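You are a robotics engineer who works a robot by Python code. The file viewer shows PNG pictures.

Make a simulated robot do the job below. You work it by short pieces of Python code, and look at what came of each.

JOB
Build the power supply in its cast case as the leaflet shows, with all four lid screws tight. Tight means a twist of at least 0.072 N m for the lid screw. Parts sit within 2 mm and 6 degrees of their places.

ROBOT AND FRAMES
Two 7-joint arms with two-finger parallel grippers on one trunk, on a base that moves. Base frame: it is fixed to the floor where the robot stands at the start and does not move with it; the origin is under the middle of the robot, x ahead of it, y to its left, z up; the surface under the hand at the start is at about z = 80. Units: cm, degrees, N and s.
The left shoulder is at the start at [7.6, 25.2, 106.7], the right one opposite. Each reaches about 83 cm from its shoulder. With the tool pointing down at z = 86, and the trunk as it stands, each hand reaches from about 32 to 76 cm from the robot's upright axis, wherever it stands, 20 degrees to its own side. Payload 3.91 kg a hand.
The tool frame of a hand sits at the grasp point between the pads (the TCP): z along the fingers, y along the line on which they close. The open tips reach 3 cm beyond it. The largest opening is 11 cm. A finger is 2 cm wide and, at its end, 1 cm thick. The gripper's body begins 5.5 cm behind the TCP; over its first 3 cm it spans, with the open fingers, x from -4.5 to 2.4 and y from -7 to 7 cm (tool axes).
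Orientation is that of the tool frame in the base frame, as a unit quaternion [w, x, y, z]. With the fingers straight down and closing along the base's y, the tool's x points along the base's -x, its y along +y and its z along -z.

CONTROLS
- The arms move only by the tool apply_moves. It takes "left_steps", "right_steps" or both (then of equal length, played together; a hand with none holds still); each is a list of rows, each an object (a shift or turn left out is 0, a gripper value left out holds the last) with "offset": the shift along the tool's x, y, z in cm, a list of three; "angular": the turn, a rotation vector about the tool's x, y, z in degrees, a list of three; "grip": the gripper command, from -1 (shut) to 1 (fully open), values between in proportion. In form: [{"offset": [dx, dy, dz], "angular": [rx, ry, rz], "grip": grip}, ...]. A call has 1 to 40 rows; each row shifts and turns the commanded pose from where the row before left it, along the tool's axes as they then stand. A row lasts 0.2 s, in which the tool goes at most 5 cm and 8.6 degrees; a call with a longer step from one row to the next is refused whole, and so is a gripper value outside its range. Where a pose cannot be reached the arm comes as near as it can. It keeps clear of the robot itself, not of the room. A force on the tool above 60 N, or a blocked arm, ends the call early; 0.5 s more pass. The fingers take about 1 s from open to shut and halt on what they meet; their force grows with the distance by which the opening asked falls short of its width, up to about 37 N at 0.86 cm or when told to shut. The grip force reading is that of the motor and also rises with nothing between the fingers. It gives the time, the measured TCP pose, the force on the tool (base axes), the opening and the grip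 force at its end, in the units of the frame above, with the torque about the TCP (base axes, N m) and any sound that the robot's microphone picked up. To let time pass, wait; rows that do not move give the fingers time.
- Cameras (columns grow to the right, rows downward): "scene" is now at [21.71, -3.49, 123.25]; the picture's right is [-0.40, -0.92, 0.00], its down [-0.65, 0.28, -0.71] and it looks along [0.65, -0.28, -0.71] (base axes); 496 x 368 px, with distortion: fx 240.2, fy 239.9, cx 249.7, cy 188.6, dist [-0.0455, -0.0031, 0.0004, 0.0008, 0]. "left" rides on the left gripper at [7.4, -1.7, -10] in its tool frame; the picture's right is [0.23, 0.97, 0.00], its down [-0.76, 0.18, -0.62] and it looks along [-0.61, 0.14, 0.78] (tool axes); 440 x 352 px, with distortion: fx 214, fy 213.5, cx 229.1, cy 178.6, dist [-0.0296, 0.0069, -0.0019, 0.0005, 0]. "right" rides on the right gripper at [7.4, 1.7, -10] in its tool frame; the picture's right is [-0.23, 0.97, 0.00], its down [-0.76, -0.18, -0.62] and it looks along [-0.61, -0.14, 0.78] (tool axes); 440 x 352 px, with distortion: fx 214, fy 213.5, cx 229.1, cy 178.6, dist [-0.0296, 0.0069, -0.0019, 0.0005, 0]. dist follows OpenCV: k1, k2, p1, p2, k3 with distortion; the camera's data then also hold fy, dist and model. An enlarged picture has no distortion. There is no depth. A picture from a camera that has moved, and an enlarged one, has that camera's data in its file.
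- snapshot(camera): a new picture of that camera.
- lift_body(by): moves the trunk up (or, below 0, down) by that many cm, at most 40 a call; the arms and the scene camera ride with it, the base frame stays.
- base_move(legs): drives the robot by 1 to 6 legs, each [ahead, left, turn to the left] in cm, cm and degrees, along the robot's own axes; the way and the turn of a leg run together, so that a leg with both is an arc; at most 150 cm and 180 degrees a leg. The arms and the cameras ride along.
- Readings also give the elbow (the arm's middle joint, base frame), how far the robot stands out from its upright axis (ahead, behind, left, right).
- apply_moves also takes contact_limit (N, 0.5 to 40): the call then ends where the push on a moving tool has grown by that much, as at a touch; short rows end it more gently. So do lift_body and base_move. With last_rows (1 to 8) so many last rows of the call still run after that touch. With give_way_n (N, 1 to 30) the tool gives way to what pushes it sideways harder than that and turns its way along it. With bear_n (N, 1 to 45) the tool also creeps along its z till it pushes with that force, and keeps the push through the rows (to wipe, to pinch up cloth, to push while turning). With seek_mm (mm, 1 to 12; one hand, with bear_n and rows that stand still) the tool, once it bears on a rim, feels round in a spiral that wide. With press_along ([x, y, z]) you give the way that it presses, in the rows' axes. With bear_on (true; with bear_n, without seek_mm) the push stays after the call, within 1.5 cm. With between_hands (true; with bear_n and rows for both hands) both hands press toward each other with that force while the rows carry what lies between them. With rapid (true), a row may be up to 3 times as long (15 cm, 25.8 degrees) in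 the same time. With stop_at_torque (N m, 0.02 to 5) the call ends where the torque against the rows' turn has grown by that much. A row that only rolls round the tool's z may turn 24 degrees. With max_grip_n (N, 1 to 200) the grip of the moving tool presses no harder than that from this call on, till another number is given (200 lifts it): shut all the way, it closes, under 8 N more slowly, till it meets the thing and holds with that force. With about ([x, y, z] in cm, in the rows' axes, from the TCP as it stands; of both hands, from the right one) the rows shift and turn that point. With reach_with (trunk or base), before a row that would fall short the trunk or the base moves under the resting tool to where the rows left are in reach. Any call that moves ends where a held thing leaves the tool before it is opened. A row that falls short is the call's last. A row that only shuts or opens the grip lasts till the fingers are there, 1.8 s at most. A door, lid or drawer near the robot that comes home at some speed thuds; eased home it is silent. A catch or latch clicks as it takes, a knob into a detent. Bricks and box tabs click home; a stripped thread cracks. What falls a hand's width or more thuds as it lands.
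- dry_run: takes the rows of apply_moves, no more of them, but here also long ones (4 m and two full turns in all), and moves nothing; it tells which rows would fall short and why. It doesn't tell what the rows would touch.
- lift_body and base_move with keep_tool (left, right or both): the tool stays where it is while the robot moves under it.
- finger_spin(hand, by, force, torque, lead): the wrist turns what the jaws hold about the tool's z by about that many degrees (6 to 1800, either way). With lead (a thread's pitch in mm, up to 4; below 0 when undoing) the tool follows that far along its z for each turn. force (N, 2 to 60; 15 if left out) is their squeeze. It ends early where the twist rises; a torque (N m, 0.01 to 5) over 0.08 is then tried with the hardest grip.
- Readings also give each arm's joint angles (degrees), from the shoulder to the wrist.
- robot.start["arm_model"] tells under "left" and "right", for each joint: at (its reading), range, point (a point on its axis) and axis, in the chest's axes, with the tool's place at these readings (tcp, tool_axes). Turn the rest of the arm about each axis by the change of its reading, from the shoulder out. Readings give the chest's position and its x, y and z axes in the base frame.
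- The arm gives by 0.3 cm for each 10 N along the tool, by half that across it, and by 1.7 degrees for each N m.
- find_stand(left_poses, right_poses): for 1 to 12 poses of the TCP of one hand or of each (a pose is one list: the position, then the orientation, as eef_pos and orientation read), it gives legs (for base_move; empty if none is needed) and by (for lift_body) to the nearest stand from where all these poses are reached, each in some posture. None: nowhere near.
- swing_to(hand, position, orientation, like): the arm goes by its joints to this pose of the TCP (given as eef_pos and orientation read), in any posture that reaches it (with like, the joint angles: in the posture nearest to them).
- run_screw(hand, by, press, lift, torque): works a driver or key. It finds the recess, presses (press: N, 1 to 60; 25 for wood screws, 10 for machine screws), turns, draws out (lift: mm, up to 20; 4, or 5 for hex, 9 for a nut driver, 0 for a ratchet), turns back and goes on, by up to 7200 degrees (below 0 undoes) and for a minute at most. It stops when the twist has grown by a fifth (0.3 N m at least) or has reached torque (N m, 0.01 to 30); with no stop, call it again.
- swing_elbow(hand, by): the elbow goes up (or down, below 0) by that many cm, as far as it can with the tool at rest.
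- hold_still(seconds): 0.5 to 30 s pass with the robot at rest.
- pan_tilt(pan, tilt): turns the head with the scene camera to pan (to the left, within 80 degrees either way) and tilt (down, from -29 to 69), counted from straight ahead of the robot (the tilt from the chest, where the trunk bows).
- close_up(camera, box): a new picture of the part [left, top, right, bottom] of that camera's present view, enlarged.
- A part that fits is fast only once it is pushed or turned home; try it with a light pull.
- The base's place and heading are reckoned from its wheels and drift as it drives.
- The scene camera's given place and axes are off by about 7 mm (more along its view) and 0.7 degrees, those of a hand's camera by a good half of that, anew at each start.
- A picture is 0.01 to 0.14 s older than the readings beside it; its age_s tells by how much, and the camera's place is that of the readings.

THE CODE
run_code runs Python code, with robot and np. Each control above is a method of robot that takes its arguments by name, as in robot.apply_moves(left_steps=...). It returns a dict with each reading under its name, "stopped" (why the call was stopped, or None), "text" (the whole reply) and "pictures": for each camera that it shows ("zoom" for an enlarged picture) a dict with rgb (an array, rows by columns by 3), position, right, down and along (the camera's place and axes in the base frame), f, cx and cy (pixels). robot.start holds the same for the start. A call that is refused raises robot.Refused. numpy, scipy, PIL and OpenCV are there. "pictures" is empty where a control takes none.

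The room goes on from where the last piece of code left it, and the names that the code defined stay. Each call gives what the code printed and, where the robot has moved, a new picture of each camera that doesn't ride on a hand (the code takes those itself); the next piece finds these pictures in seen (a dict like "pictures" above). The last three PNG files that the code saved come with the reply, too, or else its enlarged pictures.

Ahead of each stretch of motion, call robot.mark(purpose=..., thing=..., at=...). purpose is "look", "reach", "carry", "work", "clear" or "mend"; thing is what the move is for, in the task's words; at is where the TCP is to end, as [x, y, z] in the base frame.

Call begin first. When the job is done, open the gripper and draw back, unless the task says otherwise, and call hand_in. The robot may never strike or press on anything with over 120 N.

Request:
begin()

```text
The code runs in /workdir/runs/start0.
t: 0.0
left_eef_pos: [43.1, -2.14, 115.9]
left_orientation: [-0.001, 0.0, 1.0, 0.001]
left_ft_force: [-0.3, 1.3, -0.2]
left_torque: [0.01, -0.01, -0.01]
left_width: 10.99
left_finger_force: 0.0
left_joint angles: [144.9, 4.4, -68.6, 80.1, 110.8, -115.2, 84.9]
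left_elbow: [38.03, 24.74, 120.73]
right_eef_pos: [33.65, -36.83, 110.3]
right_orientation: [0.0, 0.0, 1.0, 0.0]
right_ft_force: [-0.2, 0.4, 0.3]
right_torque: [-0.03, -0.02, -0.03]
right_width: 10.98
right_finger_force: 0.0
right_joint angles: [37.5, 117.3, 23.9, 122.1, 129.0, -97.7, 39.4]
right_elbow: [8.78, -54.23, 123.3]
trunk travel left (down, up): [-33.0, 18.4]
robot x, y, heading: [0.23, -0.02, 0.1]
stands out: [48.2, 31.0, 32.0, 62.3]
chest position: [6.02, -0.05, 107.76]
chest axes: [[0.8485, 0.0, -0.5292], [0.0, 1.0, 0.0], [0.5292, 0.0, 0.8485]]
head pan, tilt: [-23.6, 44.9]
at 0 s; pictures: scene
```

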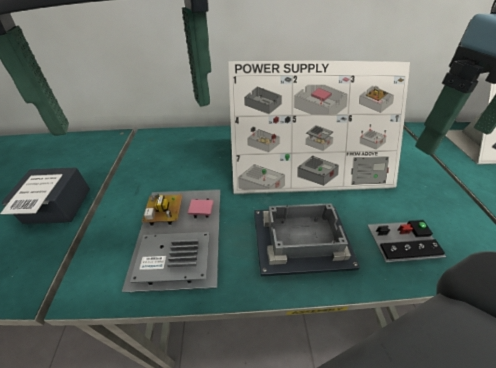

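```python
from PIL import Image
import cv2
print(robot.start.keys())
print(robot.start['arm_model'])
def save(p,name,scale=1):
    im=Image.fromarray(np.asarray(p['rgb']).astype(np.uint8))
    if scale!=1: im=im.resize((int(im.width*scale),int(im.height*scale)),Image.LANCZOS)
    im.save(name)
r=robot.close_up(camera='scene',box=[225,55,410,200])
z=r['pictures']['zoom']; print({k:v for k,v in z.items() if k!='rgb'}, z['rgb'].shape)
save(z,'a.png')
print(r['text'])
print({k:v for k,v in robot.start['pictures']['scene'].items() if k!='rgb'})
```

```text
dict_keys(['stopped', 'text', 't', 'left_eef_pos', 'left_orientation', 'left_ft_force', 'left_torque', 'left_width', 'left_finger_force', 'left_joint angles', 'left_elbow', 'right_eef_pos', 'right_orientation', 'right_ft_force', 'right_torque', 'right_width', 'right_finger_force', 'right_joint angles', 'right_elbow', 'trunk travel left (down, up)', 'robot x, y, heading', 'stands out', 'chest position', 'chest axes', 'head pan, tilt', 'pictures', 'arm_model'])
{'left': {'at': [144.94, 4.36, -68.57, 80.11, 110.79, -115.17, 84.91], 'range': [[-66.0, 170.0], [-23.0, 147.0], [-147.0, 147.0], [2.0, 144.0], [-164.0, 164.0], [-115.0, 115.0], [-172.0, 172.0]], 'point': [[2.0, 18.2, 0.0], [2.0, 25.2, 0.0], [7.72, 25.96, 8.15], [20.29, 24.94, 27.97], [20.58, 16.79, 34.21], [17.31, -2.04, 42.65], [20.22, -2.04, 37.98]], 'axis': [[0.0, -1.0, 0.0], [-0.8186, 0.0, 0.5744], [-0.5728, -0.076, -0.8162], [0.7779, -0.3644, -0.512], [0.1563, 0.9013, -0.404], [-0.8451, -0.0897, -0.5271], [-0.5292, 0.0002, 0.8485]], 'slides': [False, False, False, False, False, False, False], 'tcp': [27.36, -2.05, 26.53], 'tool_axes': [[-0.8485, -0.0009, -0.5292], [-0.0006, 1.0, -0.0007], [0.5292, -0.0002, -0.8485]]}, 'right': {'at': [37.45, 117.29, 23.86, 122.13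, 128.96, -97.72, 39.44], 'range': [[-66.0, 170.0], [-23.0, 147.0], [-147.0, 147.0], [2.0, 144.0], [-164.0, 164.0], [-115.0, 115.0], [-172.0, 172.0]], 'point': [[2.0, -18.2, 0.0], [2.0, -25.2, 0.0], [-0.78, -34.07, 3.63], [-5.76, -54.22, 14.64], [0.03, -49.99, 22.01], [12.1, -36.84, 32.85], [15.01, -36.84, 28.18]], 'axis': [[0.0, -1.0, 0.0], [-0.7938, 0.0, -0.6081], [-0.2788, -0.8887, 0.3639], [-0.8154, 0.4192, 0.3992], [0.5779, 0.6297, 0.5191], [0.539, -0.7721, 0.3366], [0.5296, 0.0, -0.8482]], 'slides': [False, False, False, False, False, False, False], 'tcp': [22.16, -36.84, 16.73], 'tool_axes': [[-0.8482, -0.0003, -0.5296], [-0.0002, 1.0, -0.0002], [0.5296, 0.0, -0.8482]]}}
{'position': array([ 21.71,  -3.49, 123.25]), 'right': array([-0.4004, -0.9163,  0.    ]), 'down': array([-0.6469,  0.2827, -0.7082]), 'along': array([ 0.6489, -0.2836, -0.706 ]), 'f': 587.5, 'cx': 75.0, 'cy': 340.4, 'age_s': 0.117} (369, 496, 3)
2.45 times; it has an f, cx and cy of its own
{'position': array([ 21.71,  -3.49, 123.25]), 'right': array([-0.4004, -0.9163,  0.    ]), 'down': array([-0.6469,  0.2827, -0.7082]), 'along': array([ 0.6489, -0.2836, -0.706 ]), 'f': 240.2, 'cx': 249.7, 'cy': 188.6, 'fy': 239.9, 'dist': array([-0.0455, -0.0031,  0.0004,  0.0008,  0.    ]), 'model': 'radial', 'age_s': 0.117}
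at 0 s; pictures: a.png
```

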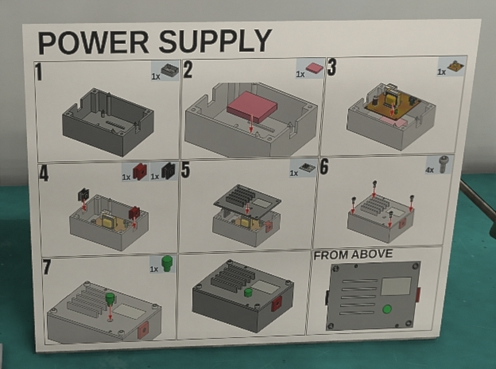

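```python
def zoom(cam,box,name=None,scale=2):
    z=robot.close_up(camera=cam,box=[float(b) for b in box])['pictures']['zoom']
    if name: save(z,name,scale)
    return z
zoom('scene',[231,72,295,118],'a.png');zoom('scene',[289,72,353,118],'b.png');zoom('scene',[346,72,410,118],'c.png')
```

```text
at 0 s; pictures: a.png, b.png, c.png
```

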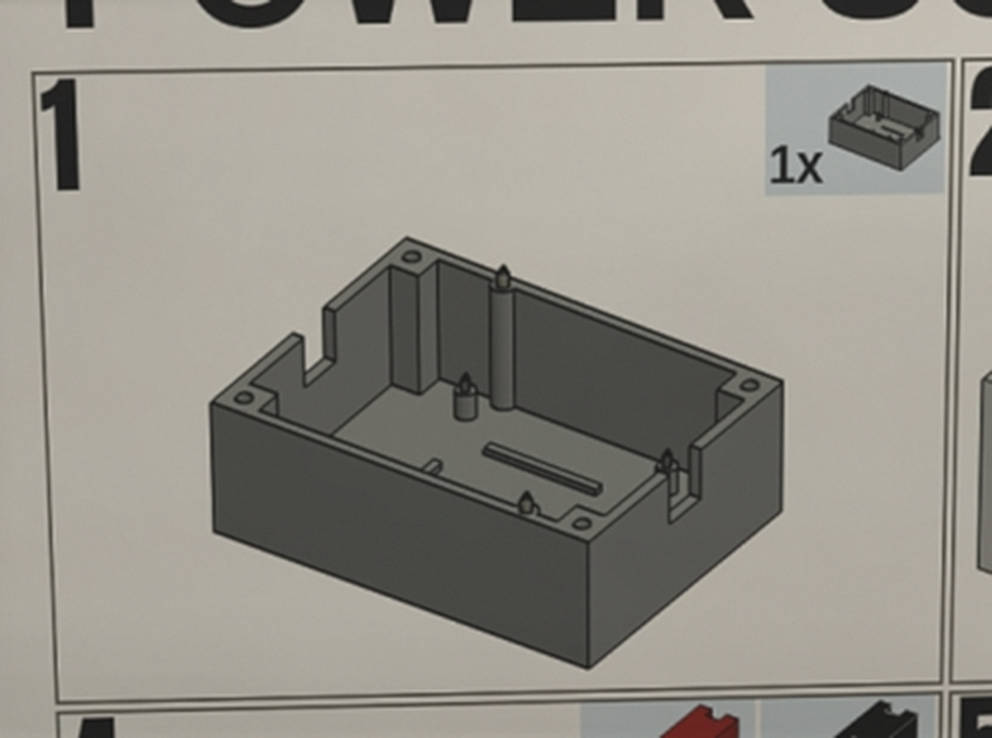

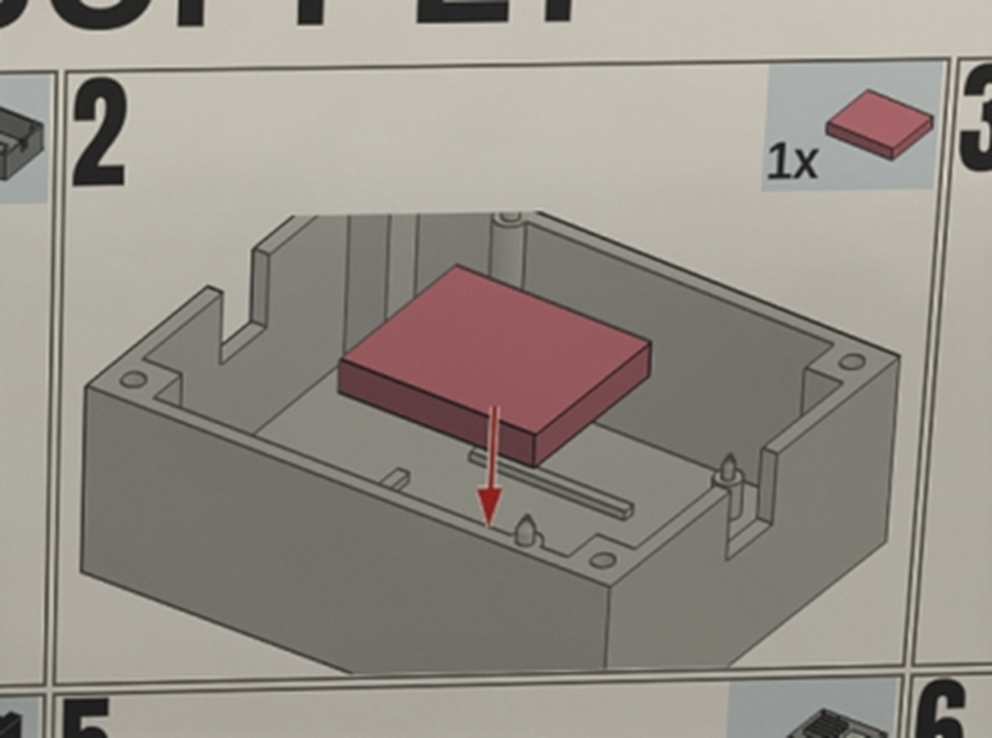

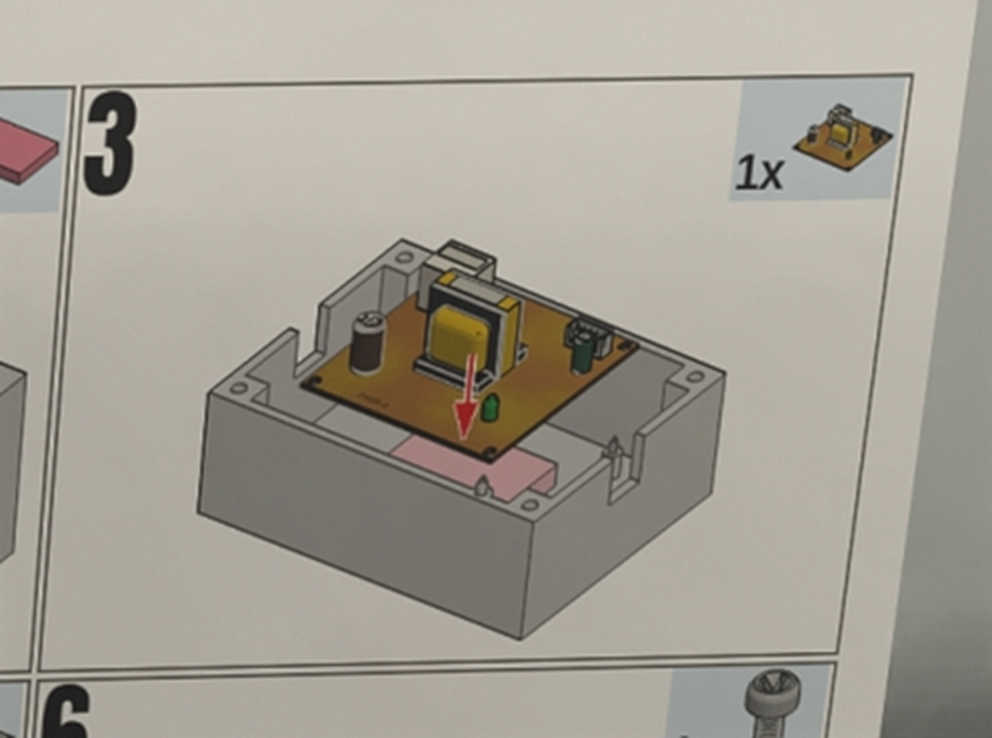

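```python
zoom('scene',[233,112,295,156],'a.png');zoom('scene',[289,112,351,156],'b.png');zoom('scene',[344,112,406,156],'c.png')
```

```text
at 0 s; pictures: a.png, b.png, c.png
```

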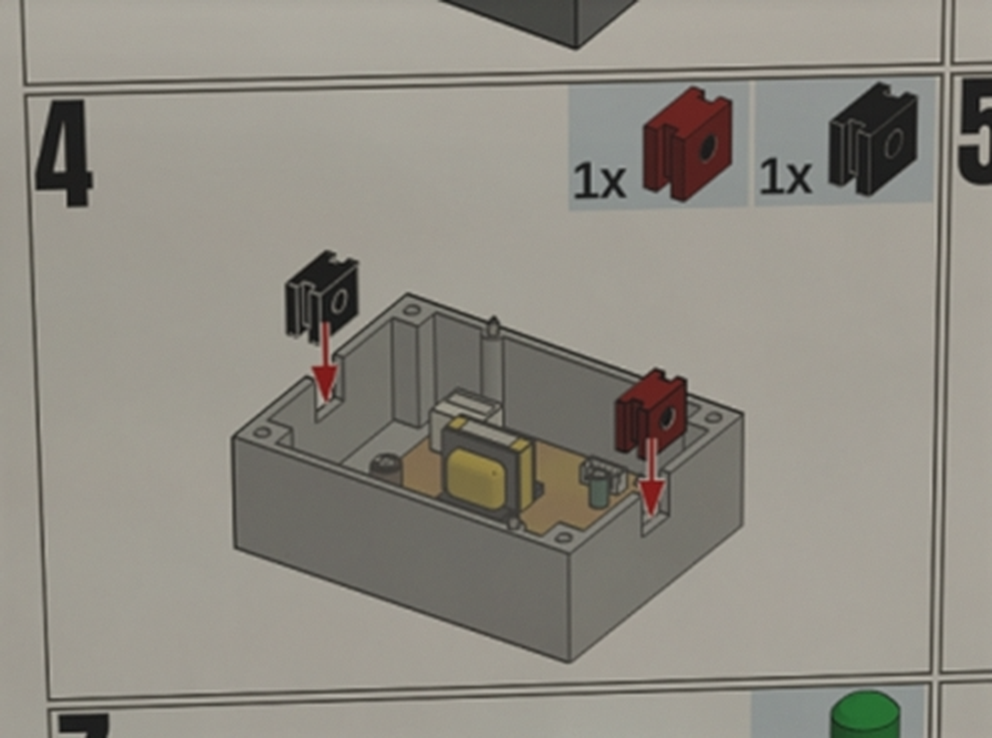

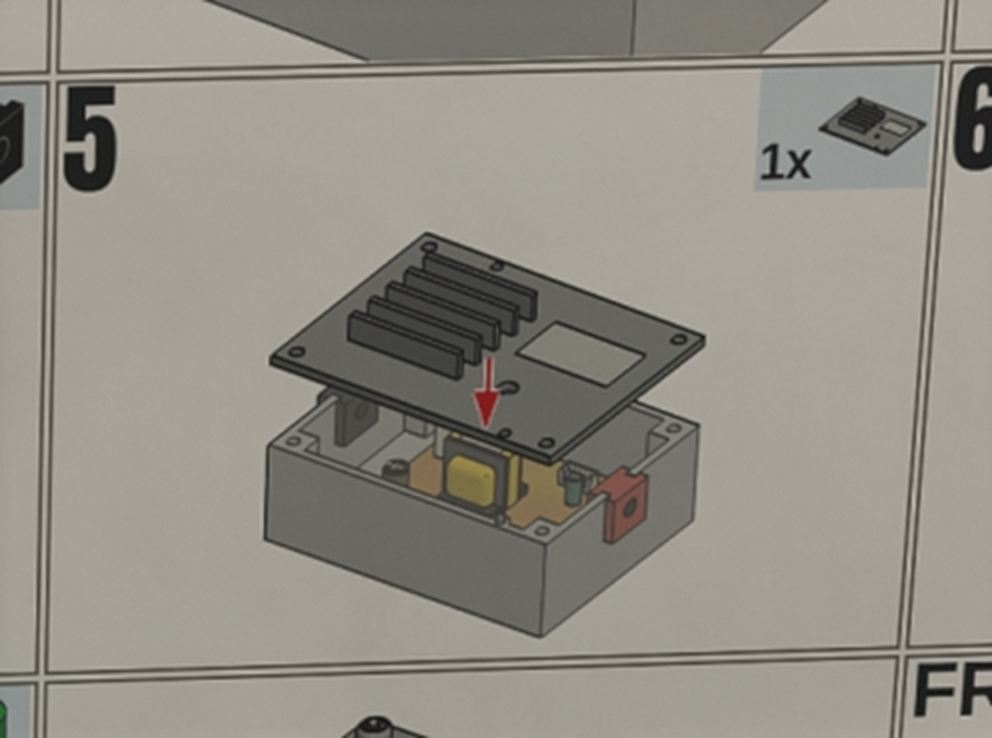

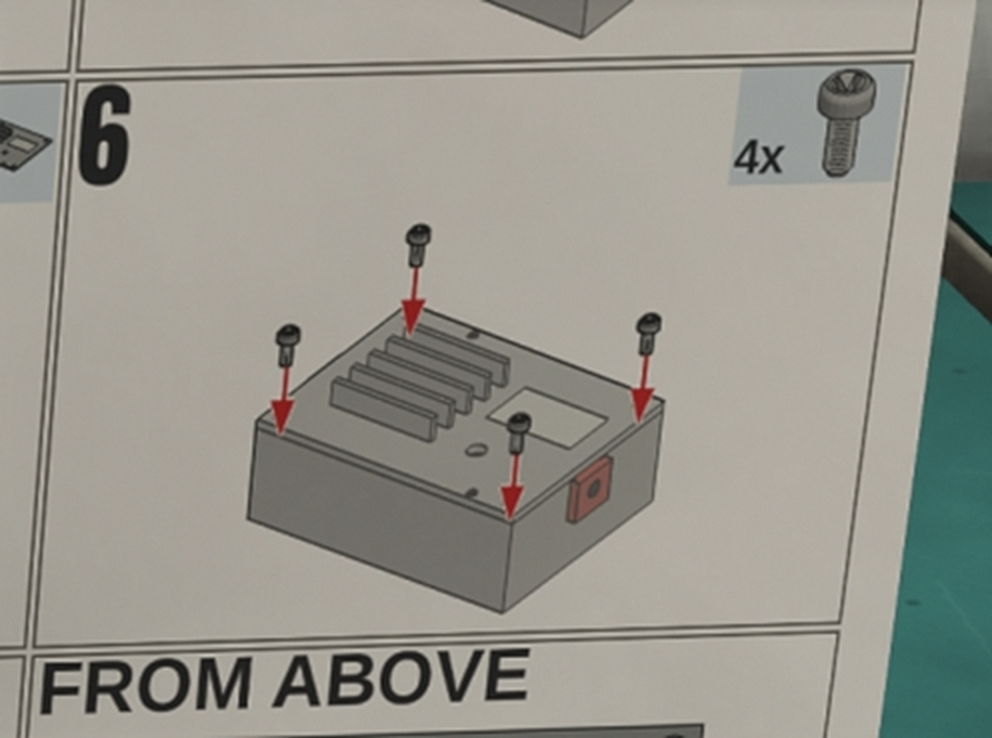

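```python
zoom('scene',[233,150,295,194],'a.png');zoom('scene',[287,150,349,194],'b.png');zoom('scene',[340,148,402,192],'c.png')
```

```text
at 0 s; pictures: a.png, b.png, c.png
```

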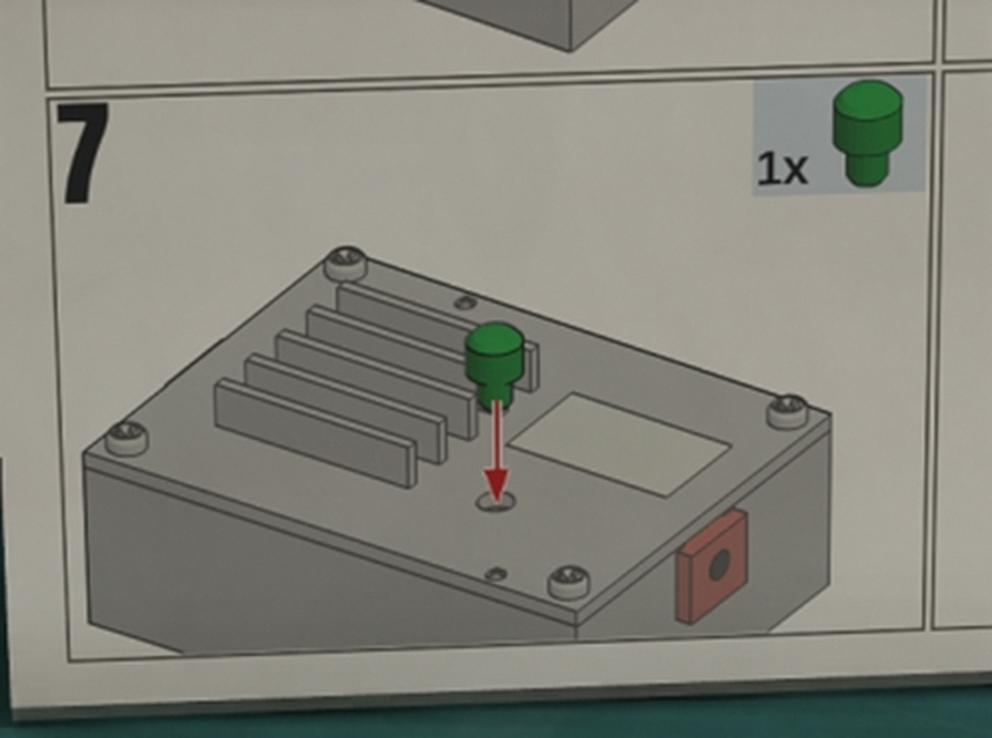

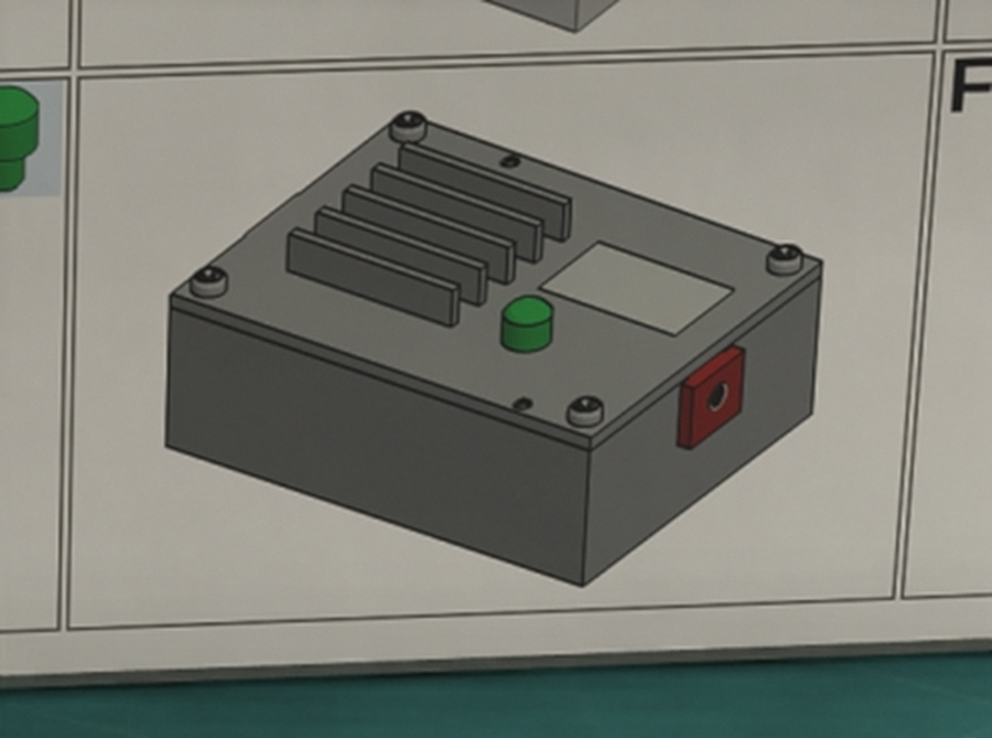

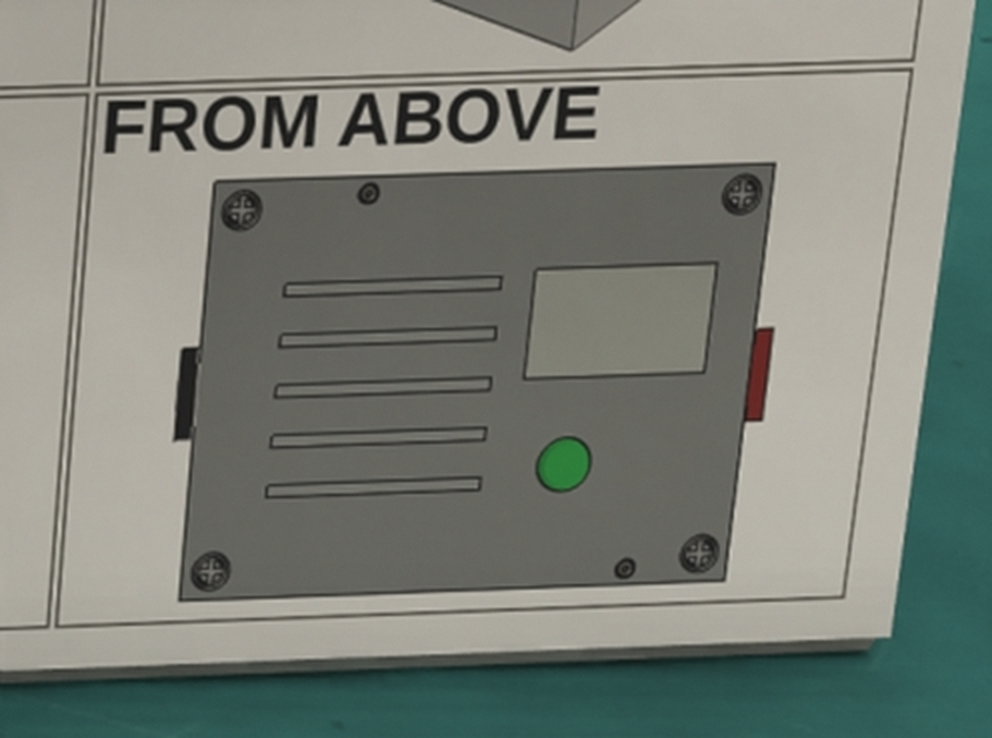

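```python
zA=zoom('scene',[110,185,250,295],'a.png');zB=zoom('scene',[250,195,365,280],'b.png');zC=zoom('scene',[362,205,452,272],'c.png')
```

```text
at 0 s; pictures: a.png, b.png, c.png
```

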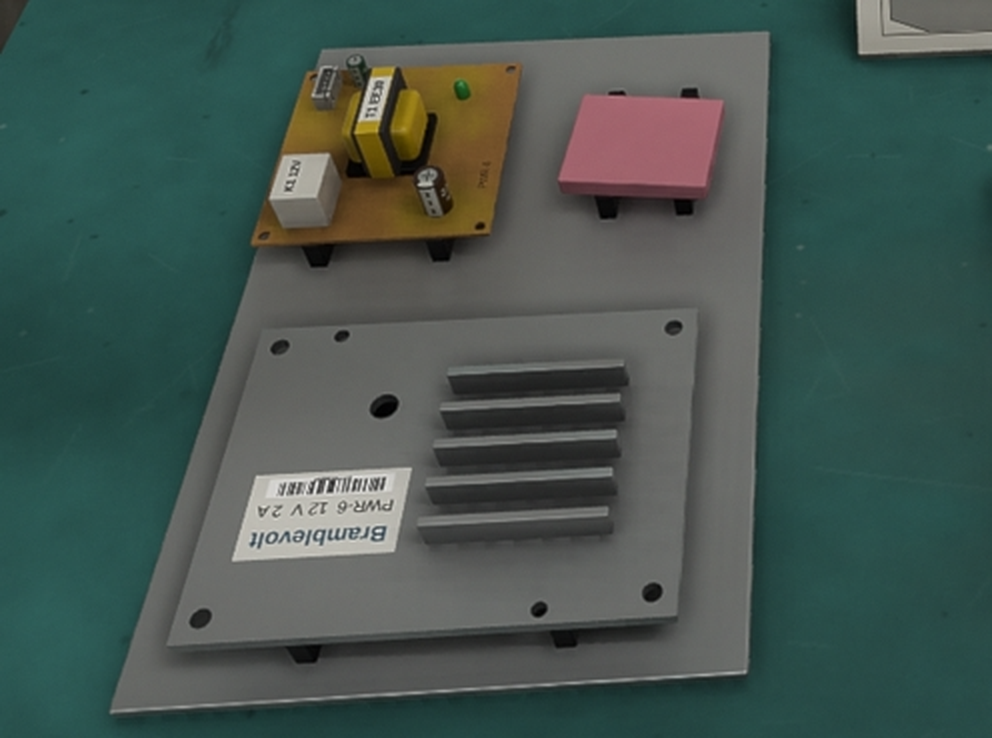

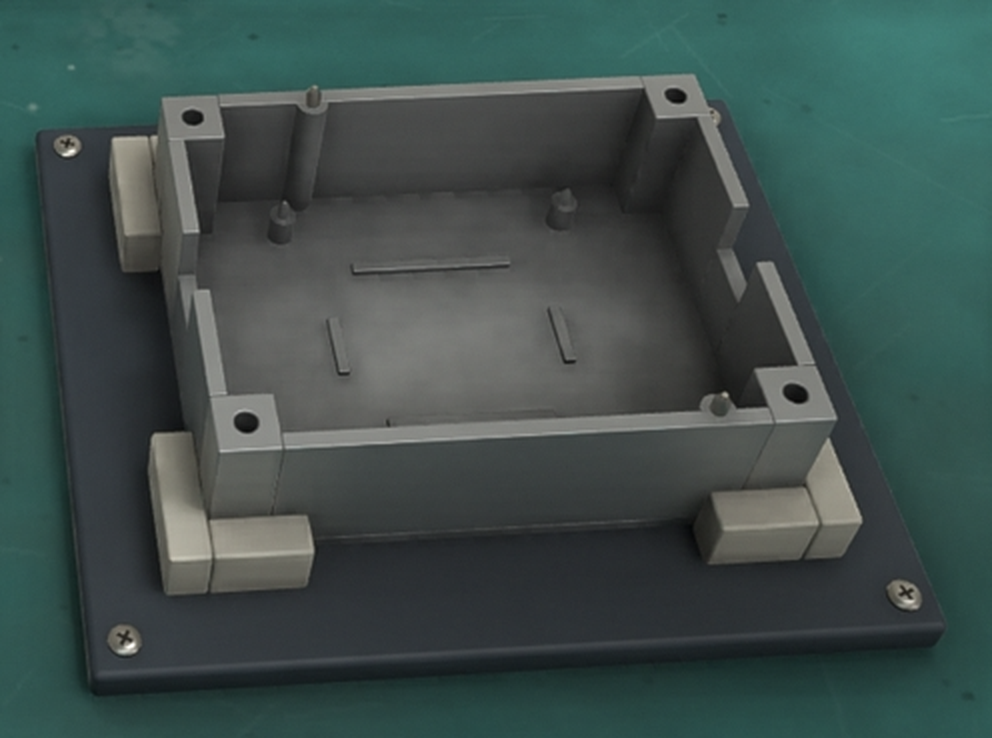

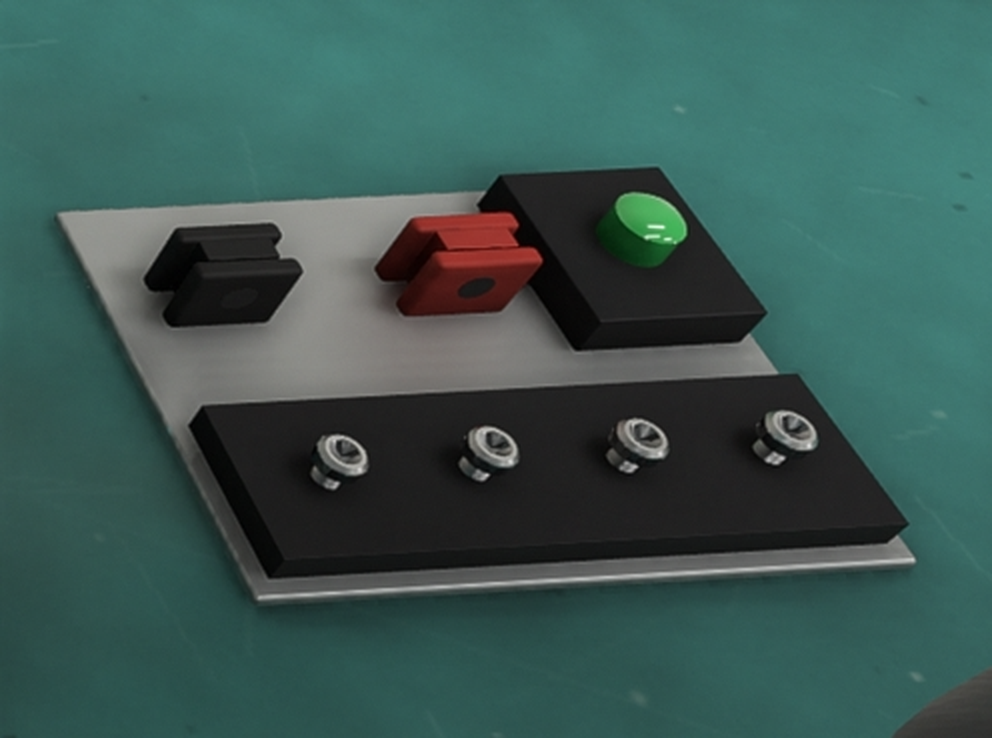

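```python
L0=robot.snapshot(camera='left')['pictures']['left'];R0=robot.snapshot(camera='right')['pictures']['right']
S0=robot.snapshot(camera='scene')['pictures']['scene']
save(L0,'a.png',2);save(R0,'b.png',2);save(S0,'c.png',2)
print({k:v for k,v in L0.items() if k!='rgb'});print({k:v for k,v in R0.items() if k!='rgb'})
```

```text
{'position': array([ 35.91,  -3.79, 125.9 ]), 'right': array([-2.280e-01,  9.737e-01,  1.000e-04]), 'down': array([0.7614, 0.1783, 0.6232]), 'along': array([ 0.6068,  0.1422, -0.7821]), 'f': 214.0, 'cx': 229.1, 'cy': 178.6, 'fy': 213.5, 'dist': array([-0.0296,  0.0069, -0.0019,  0.0005,  0.    ]), 'model': 'radial', 'age_s': 0.116}
{'position': array([ 26.24, -35.05, 120.16]), 'right': array([0.2263, 0.9741, 0.0021]), 'down': array([ 0.7612, -0.1782,  0.6235]), 'along': array([ 0.6076, -0.1396, -0.7818]), 'f': 214.0, 'cx': 229.1, 'cy': 178.6, 'fy': 213.5, 'dist': array([-0.0296,  0.0069, -0.0019,  0.0005,  0.    ]), 'model': 'radial', 'age_s': 0.109}
at 0 s; pictures: a.png, b.png, c.png
```

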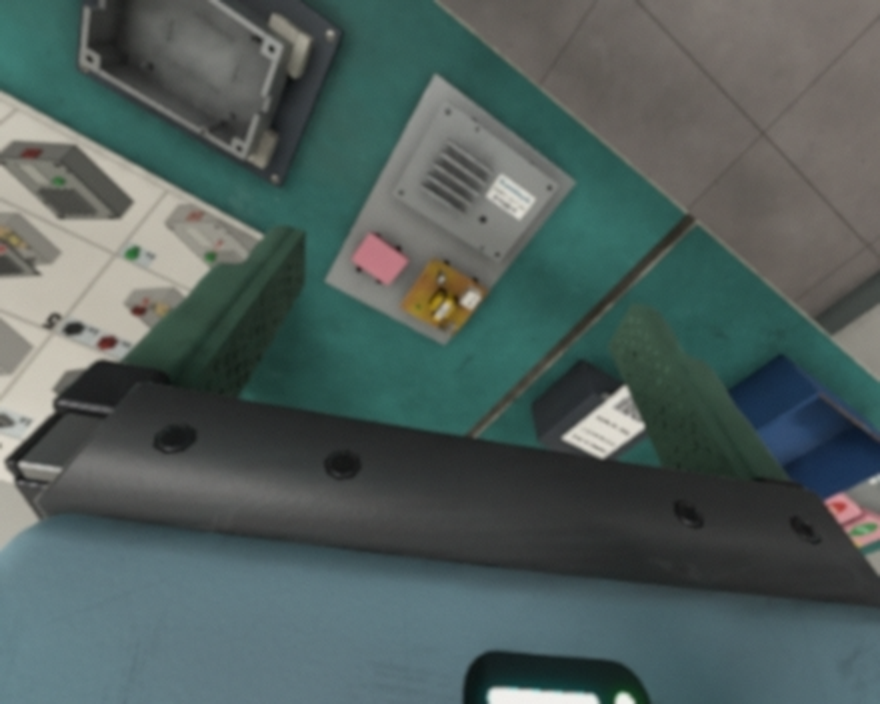

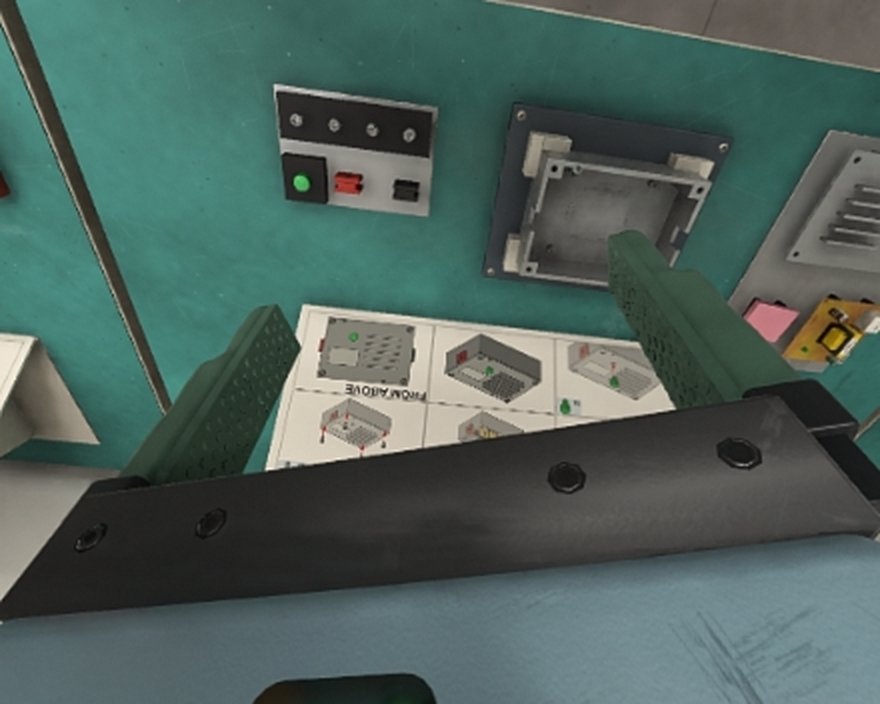

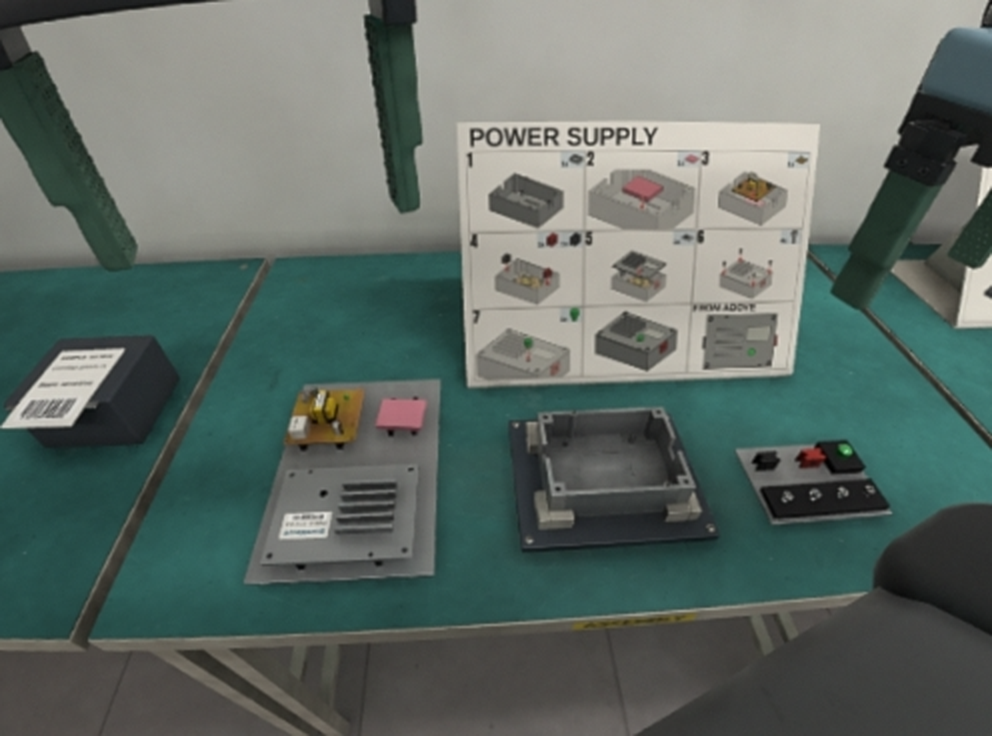

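```python
from scipy.spatial.transform import Rotation as Rot
from scipy.optimize import least_squares
import pickle, time
np.set_printoptions(precision=3,suppress=True,linewidth=150)
ST=dict(robot.start)
def q2R(q): return Rot.from_quat([q[1],q[2],q[3],q[0]]).as_matrix()
def R2q(R):
    q=Rot.from_matrix(R).as_quat(); return [float(q[3]),float(q[0]),float(q[1]),float(q[2])]
PICS={}
def Z(key,cam,box,name=None,scale=2):
    z=dict(robot.close_up(camera=cam,box=[float(b) for b in box])['pictures']['zoom'])
    z['cam']=cam; z['t']=ST['t']
    if cam!='scene': z['tp']=np.array(ST[cam+'_eef_pos']); z['tR']=q2R(ST[cam+'_orientation'])
    PICS[key]=z
    if name: save(z,name,scale)
    return z
def camR(p): return np.stack([p['right'],p['down'],p['along']],1)
def ray(p,u,v):
    if 'dist' in p:
        K=np.array([[p['f'],0,p['cx']],[0,p['fy'],p['cy']],[0,0,1]])
        x,y=cv2.undistortPoints(np.array([[[u,v]]],float),K,np.array(p['dist']))[0,0]
    else: x,y=(u-p['cx'])/p['f'],(v-p['cy'])/p['f']
    return np.array(p['position']),camR(p)@np.array([x,y,1.])
def onz(p,u,v,z):
    o,d=ray(p,u,v); return o+d*(z-o[2])/d[2]
Z('s0case','scene',[250,195,365,280],'a.png')
Z('r0case','right',[238,45,372,152],'b.png')
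Z('l0case','left',[35,0,175,112],'c.png')
for k in PICS: print(k,PICS[k]['f'],PICS[k]['cx'],PICS[k]['cy'],PICS[k]['rgb'].shape)
```

```text
s0case 1018.4 -1.3 -26.7 (369, 496, 3)
r0case 686.5 -27.4 436.0 (351, 440, 3)
l0case 644.2 602.3 552.0 (351, 440, 3)
at 0 s; pictures: a.png, b.png, c.png
```

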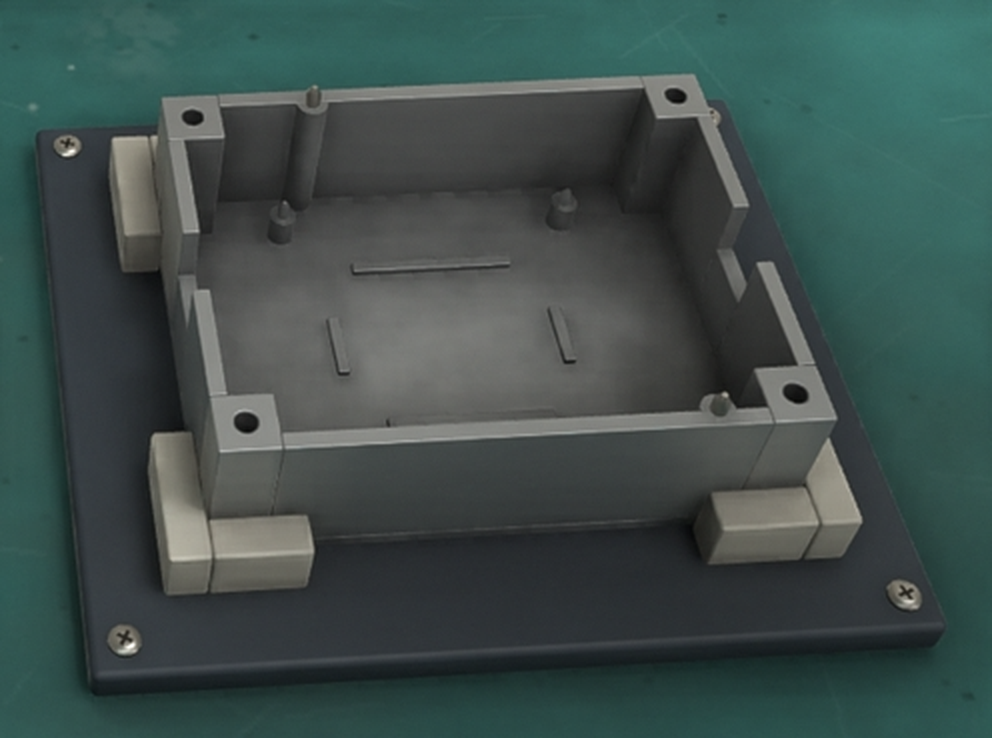

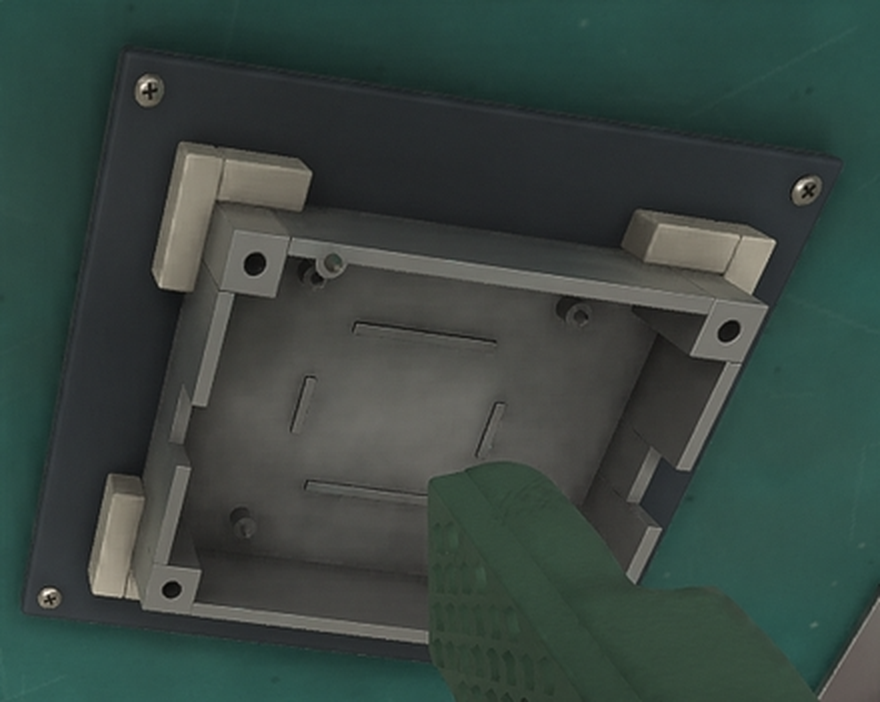

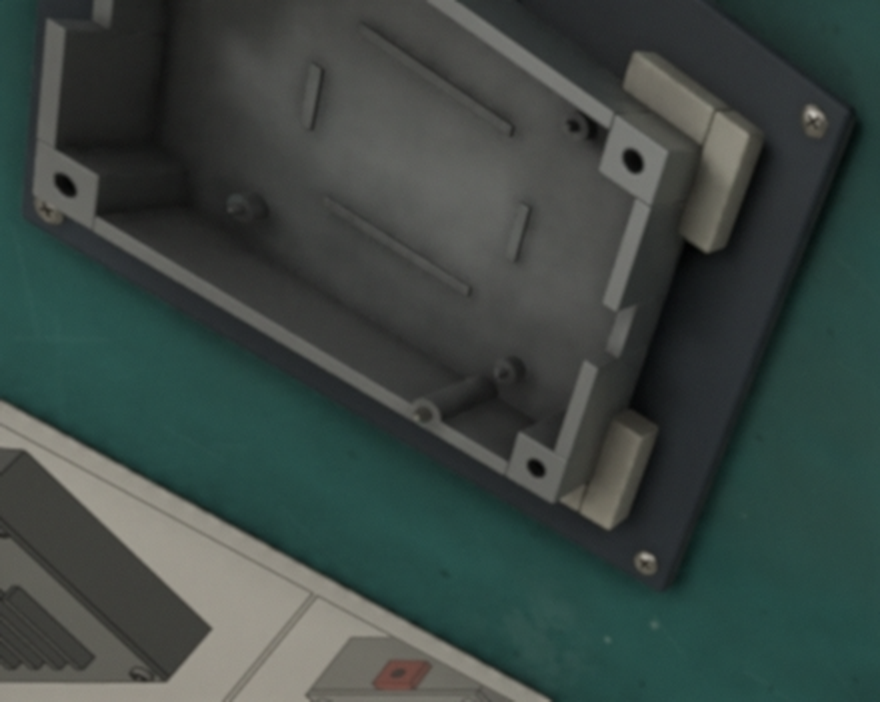

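```python
zA.update(cam='scene',t=0);zC.update(cam='scene',t=0);PICS['s0A']=zA;PICS['s0C']=zC
Z('l0A','left',[155,32,295,178],'a.png')
Z('r0C','right',[132,36,226,112],'b.png')
Z('r0A','right',[355,60,440,190],'c.png')
```

```text
at 0 s; pictures: a.png, b.png, c.png
```

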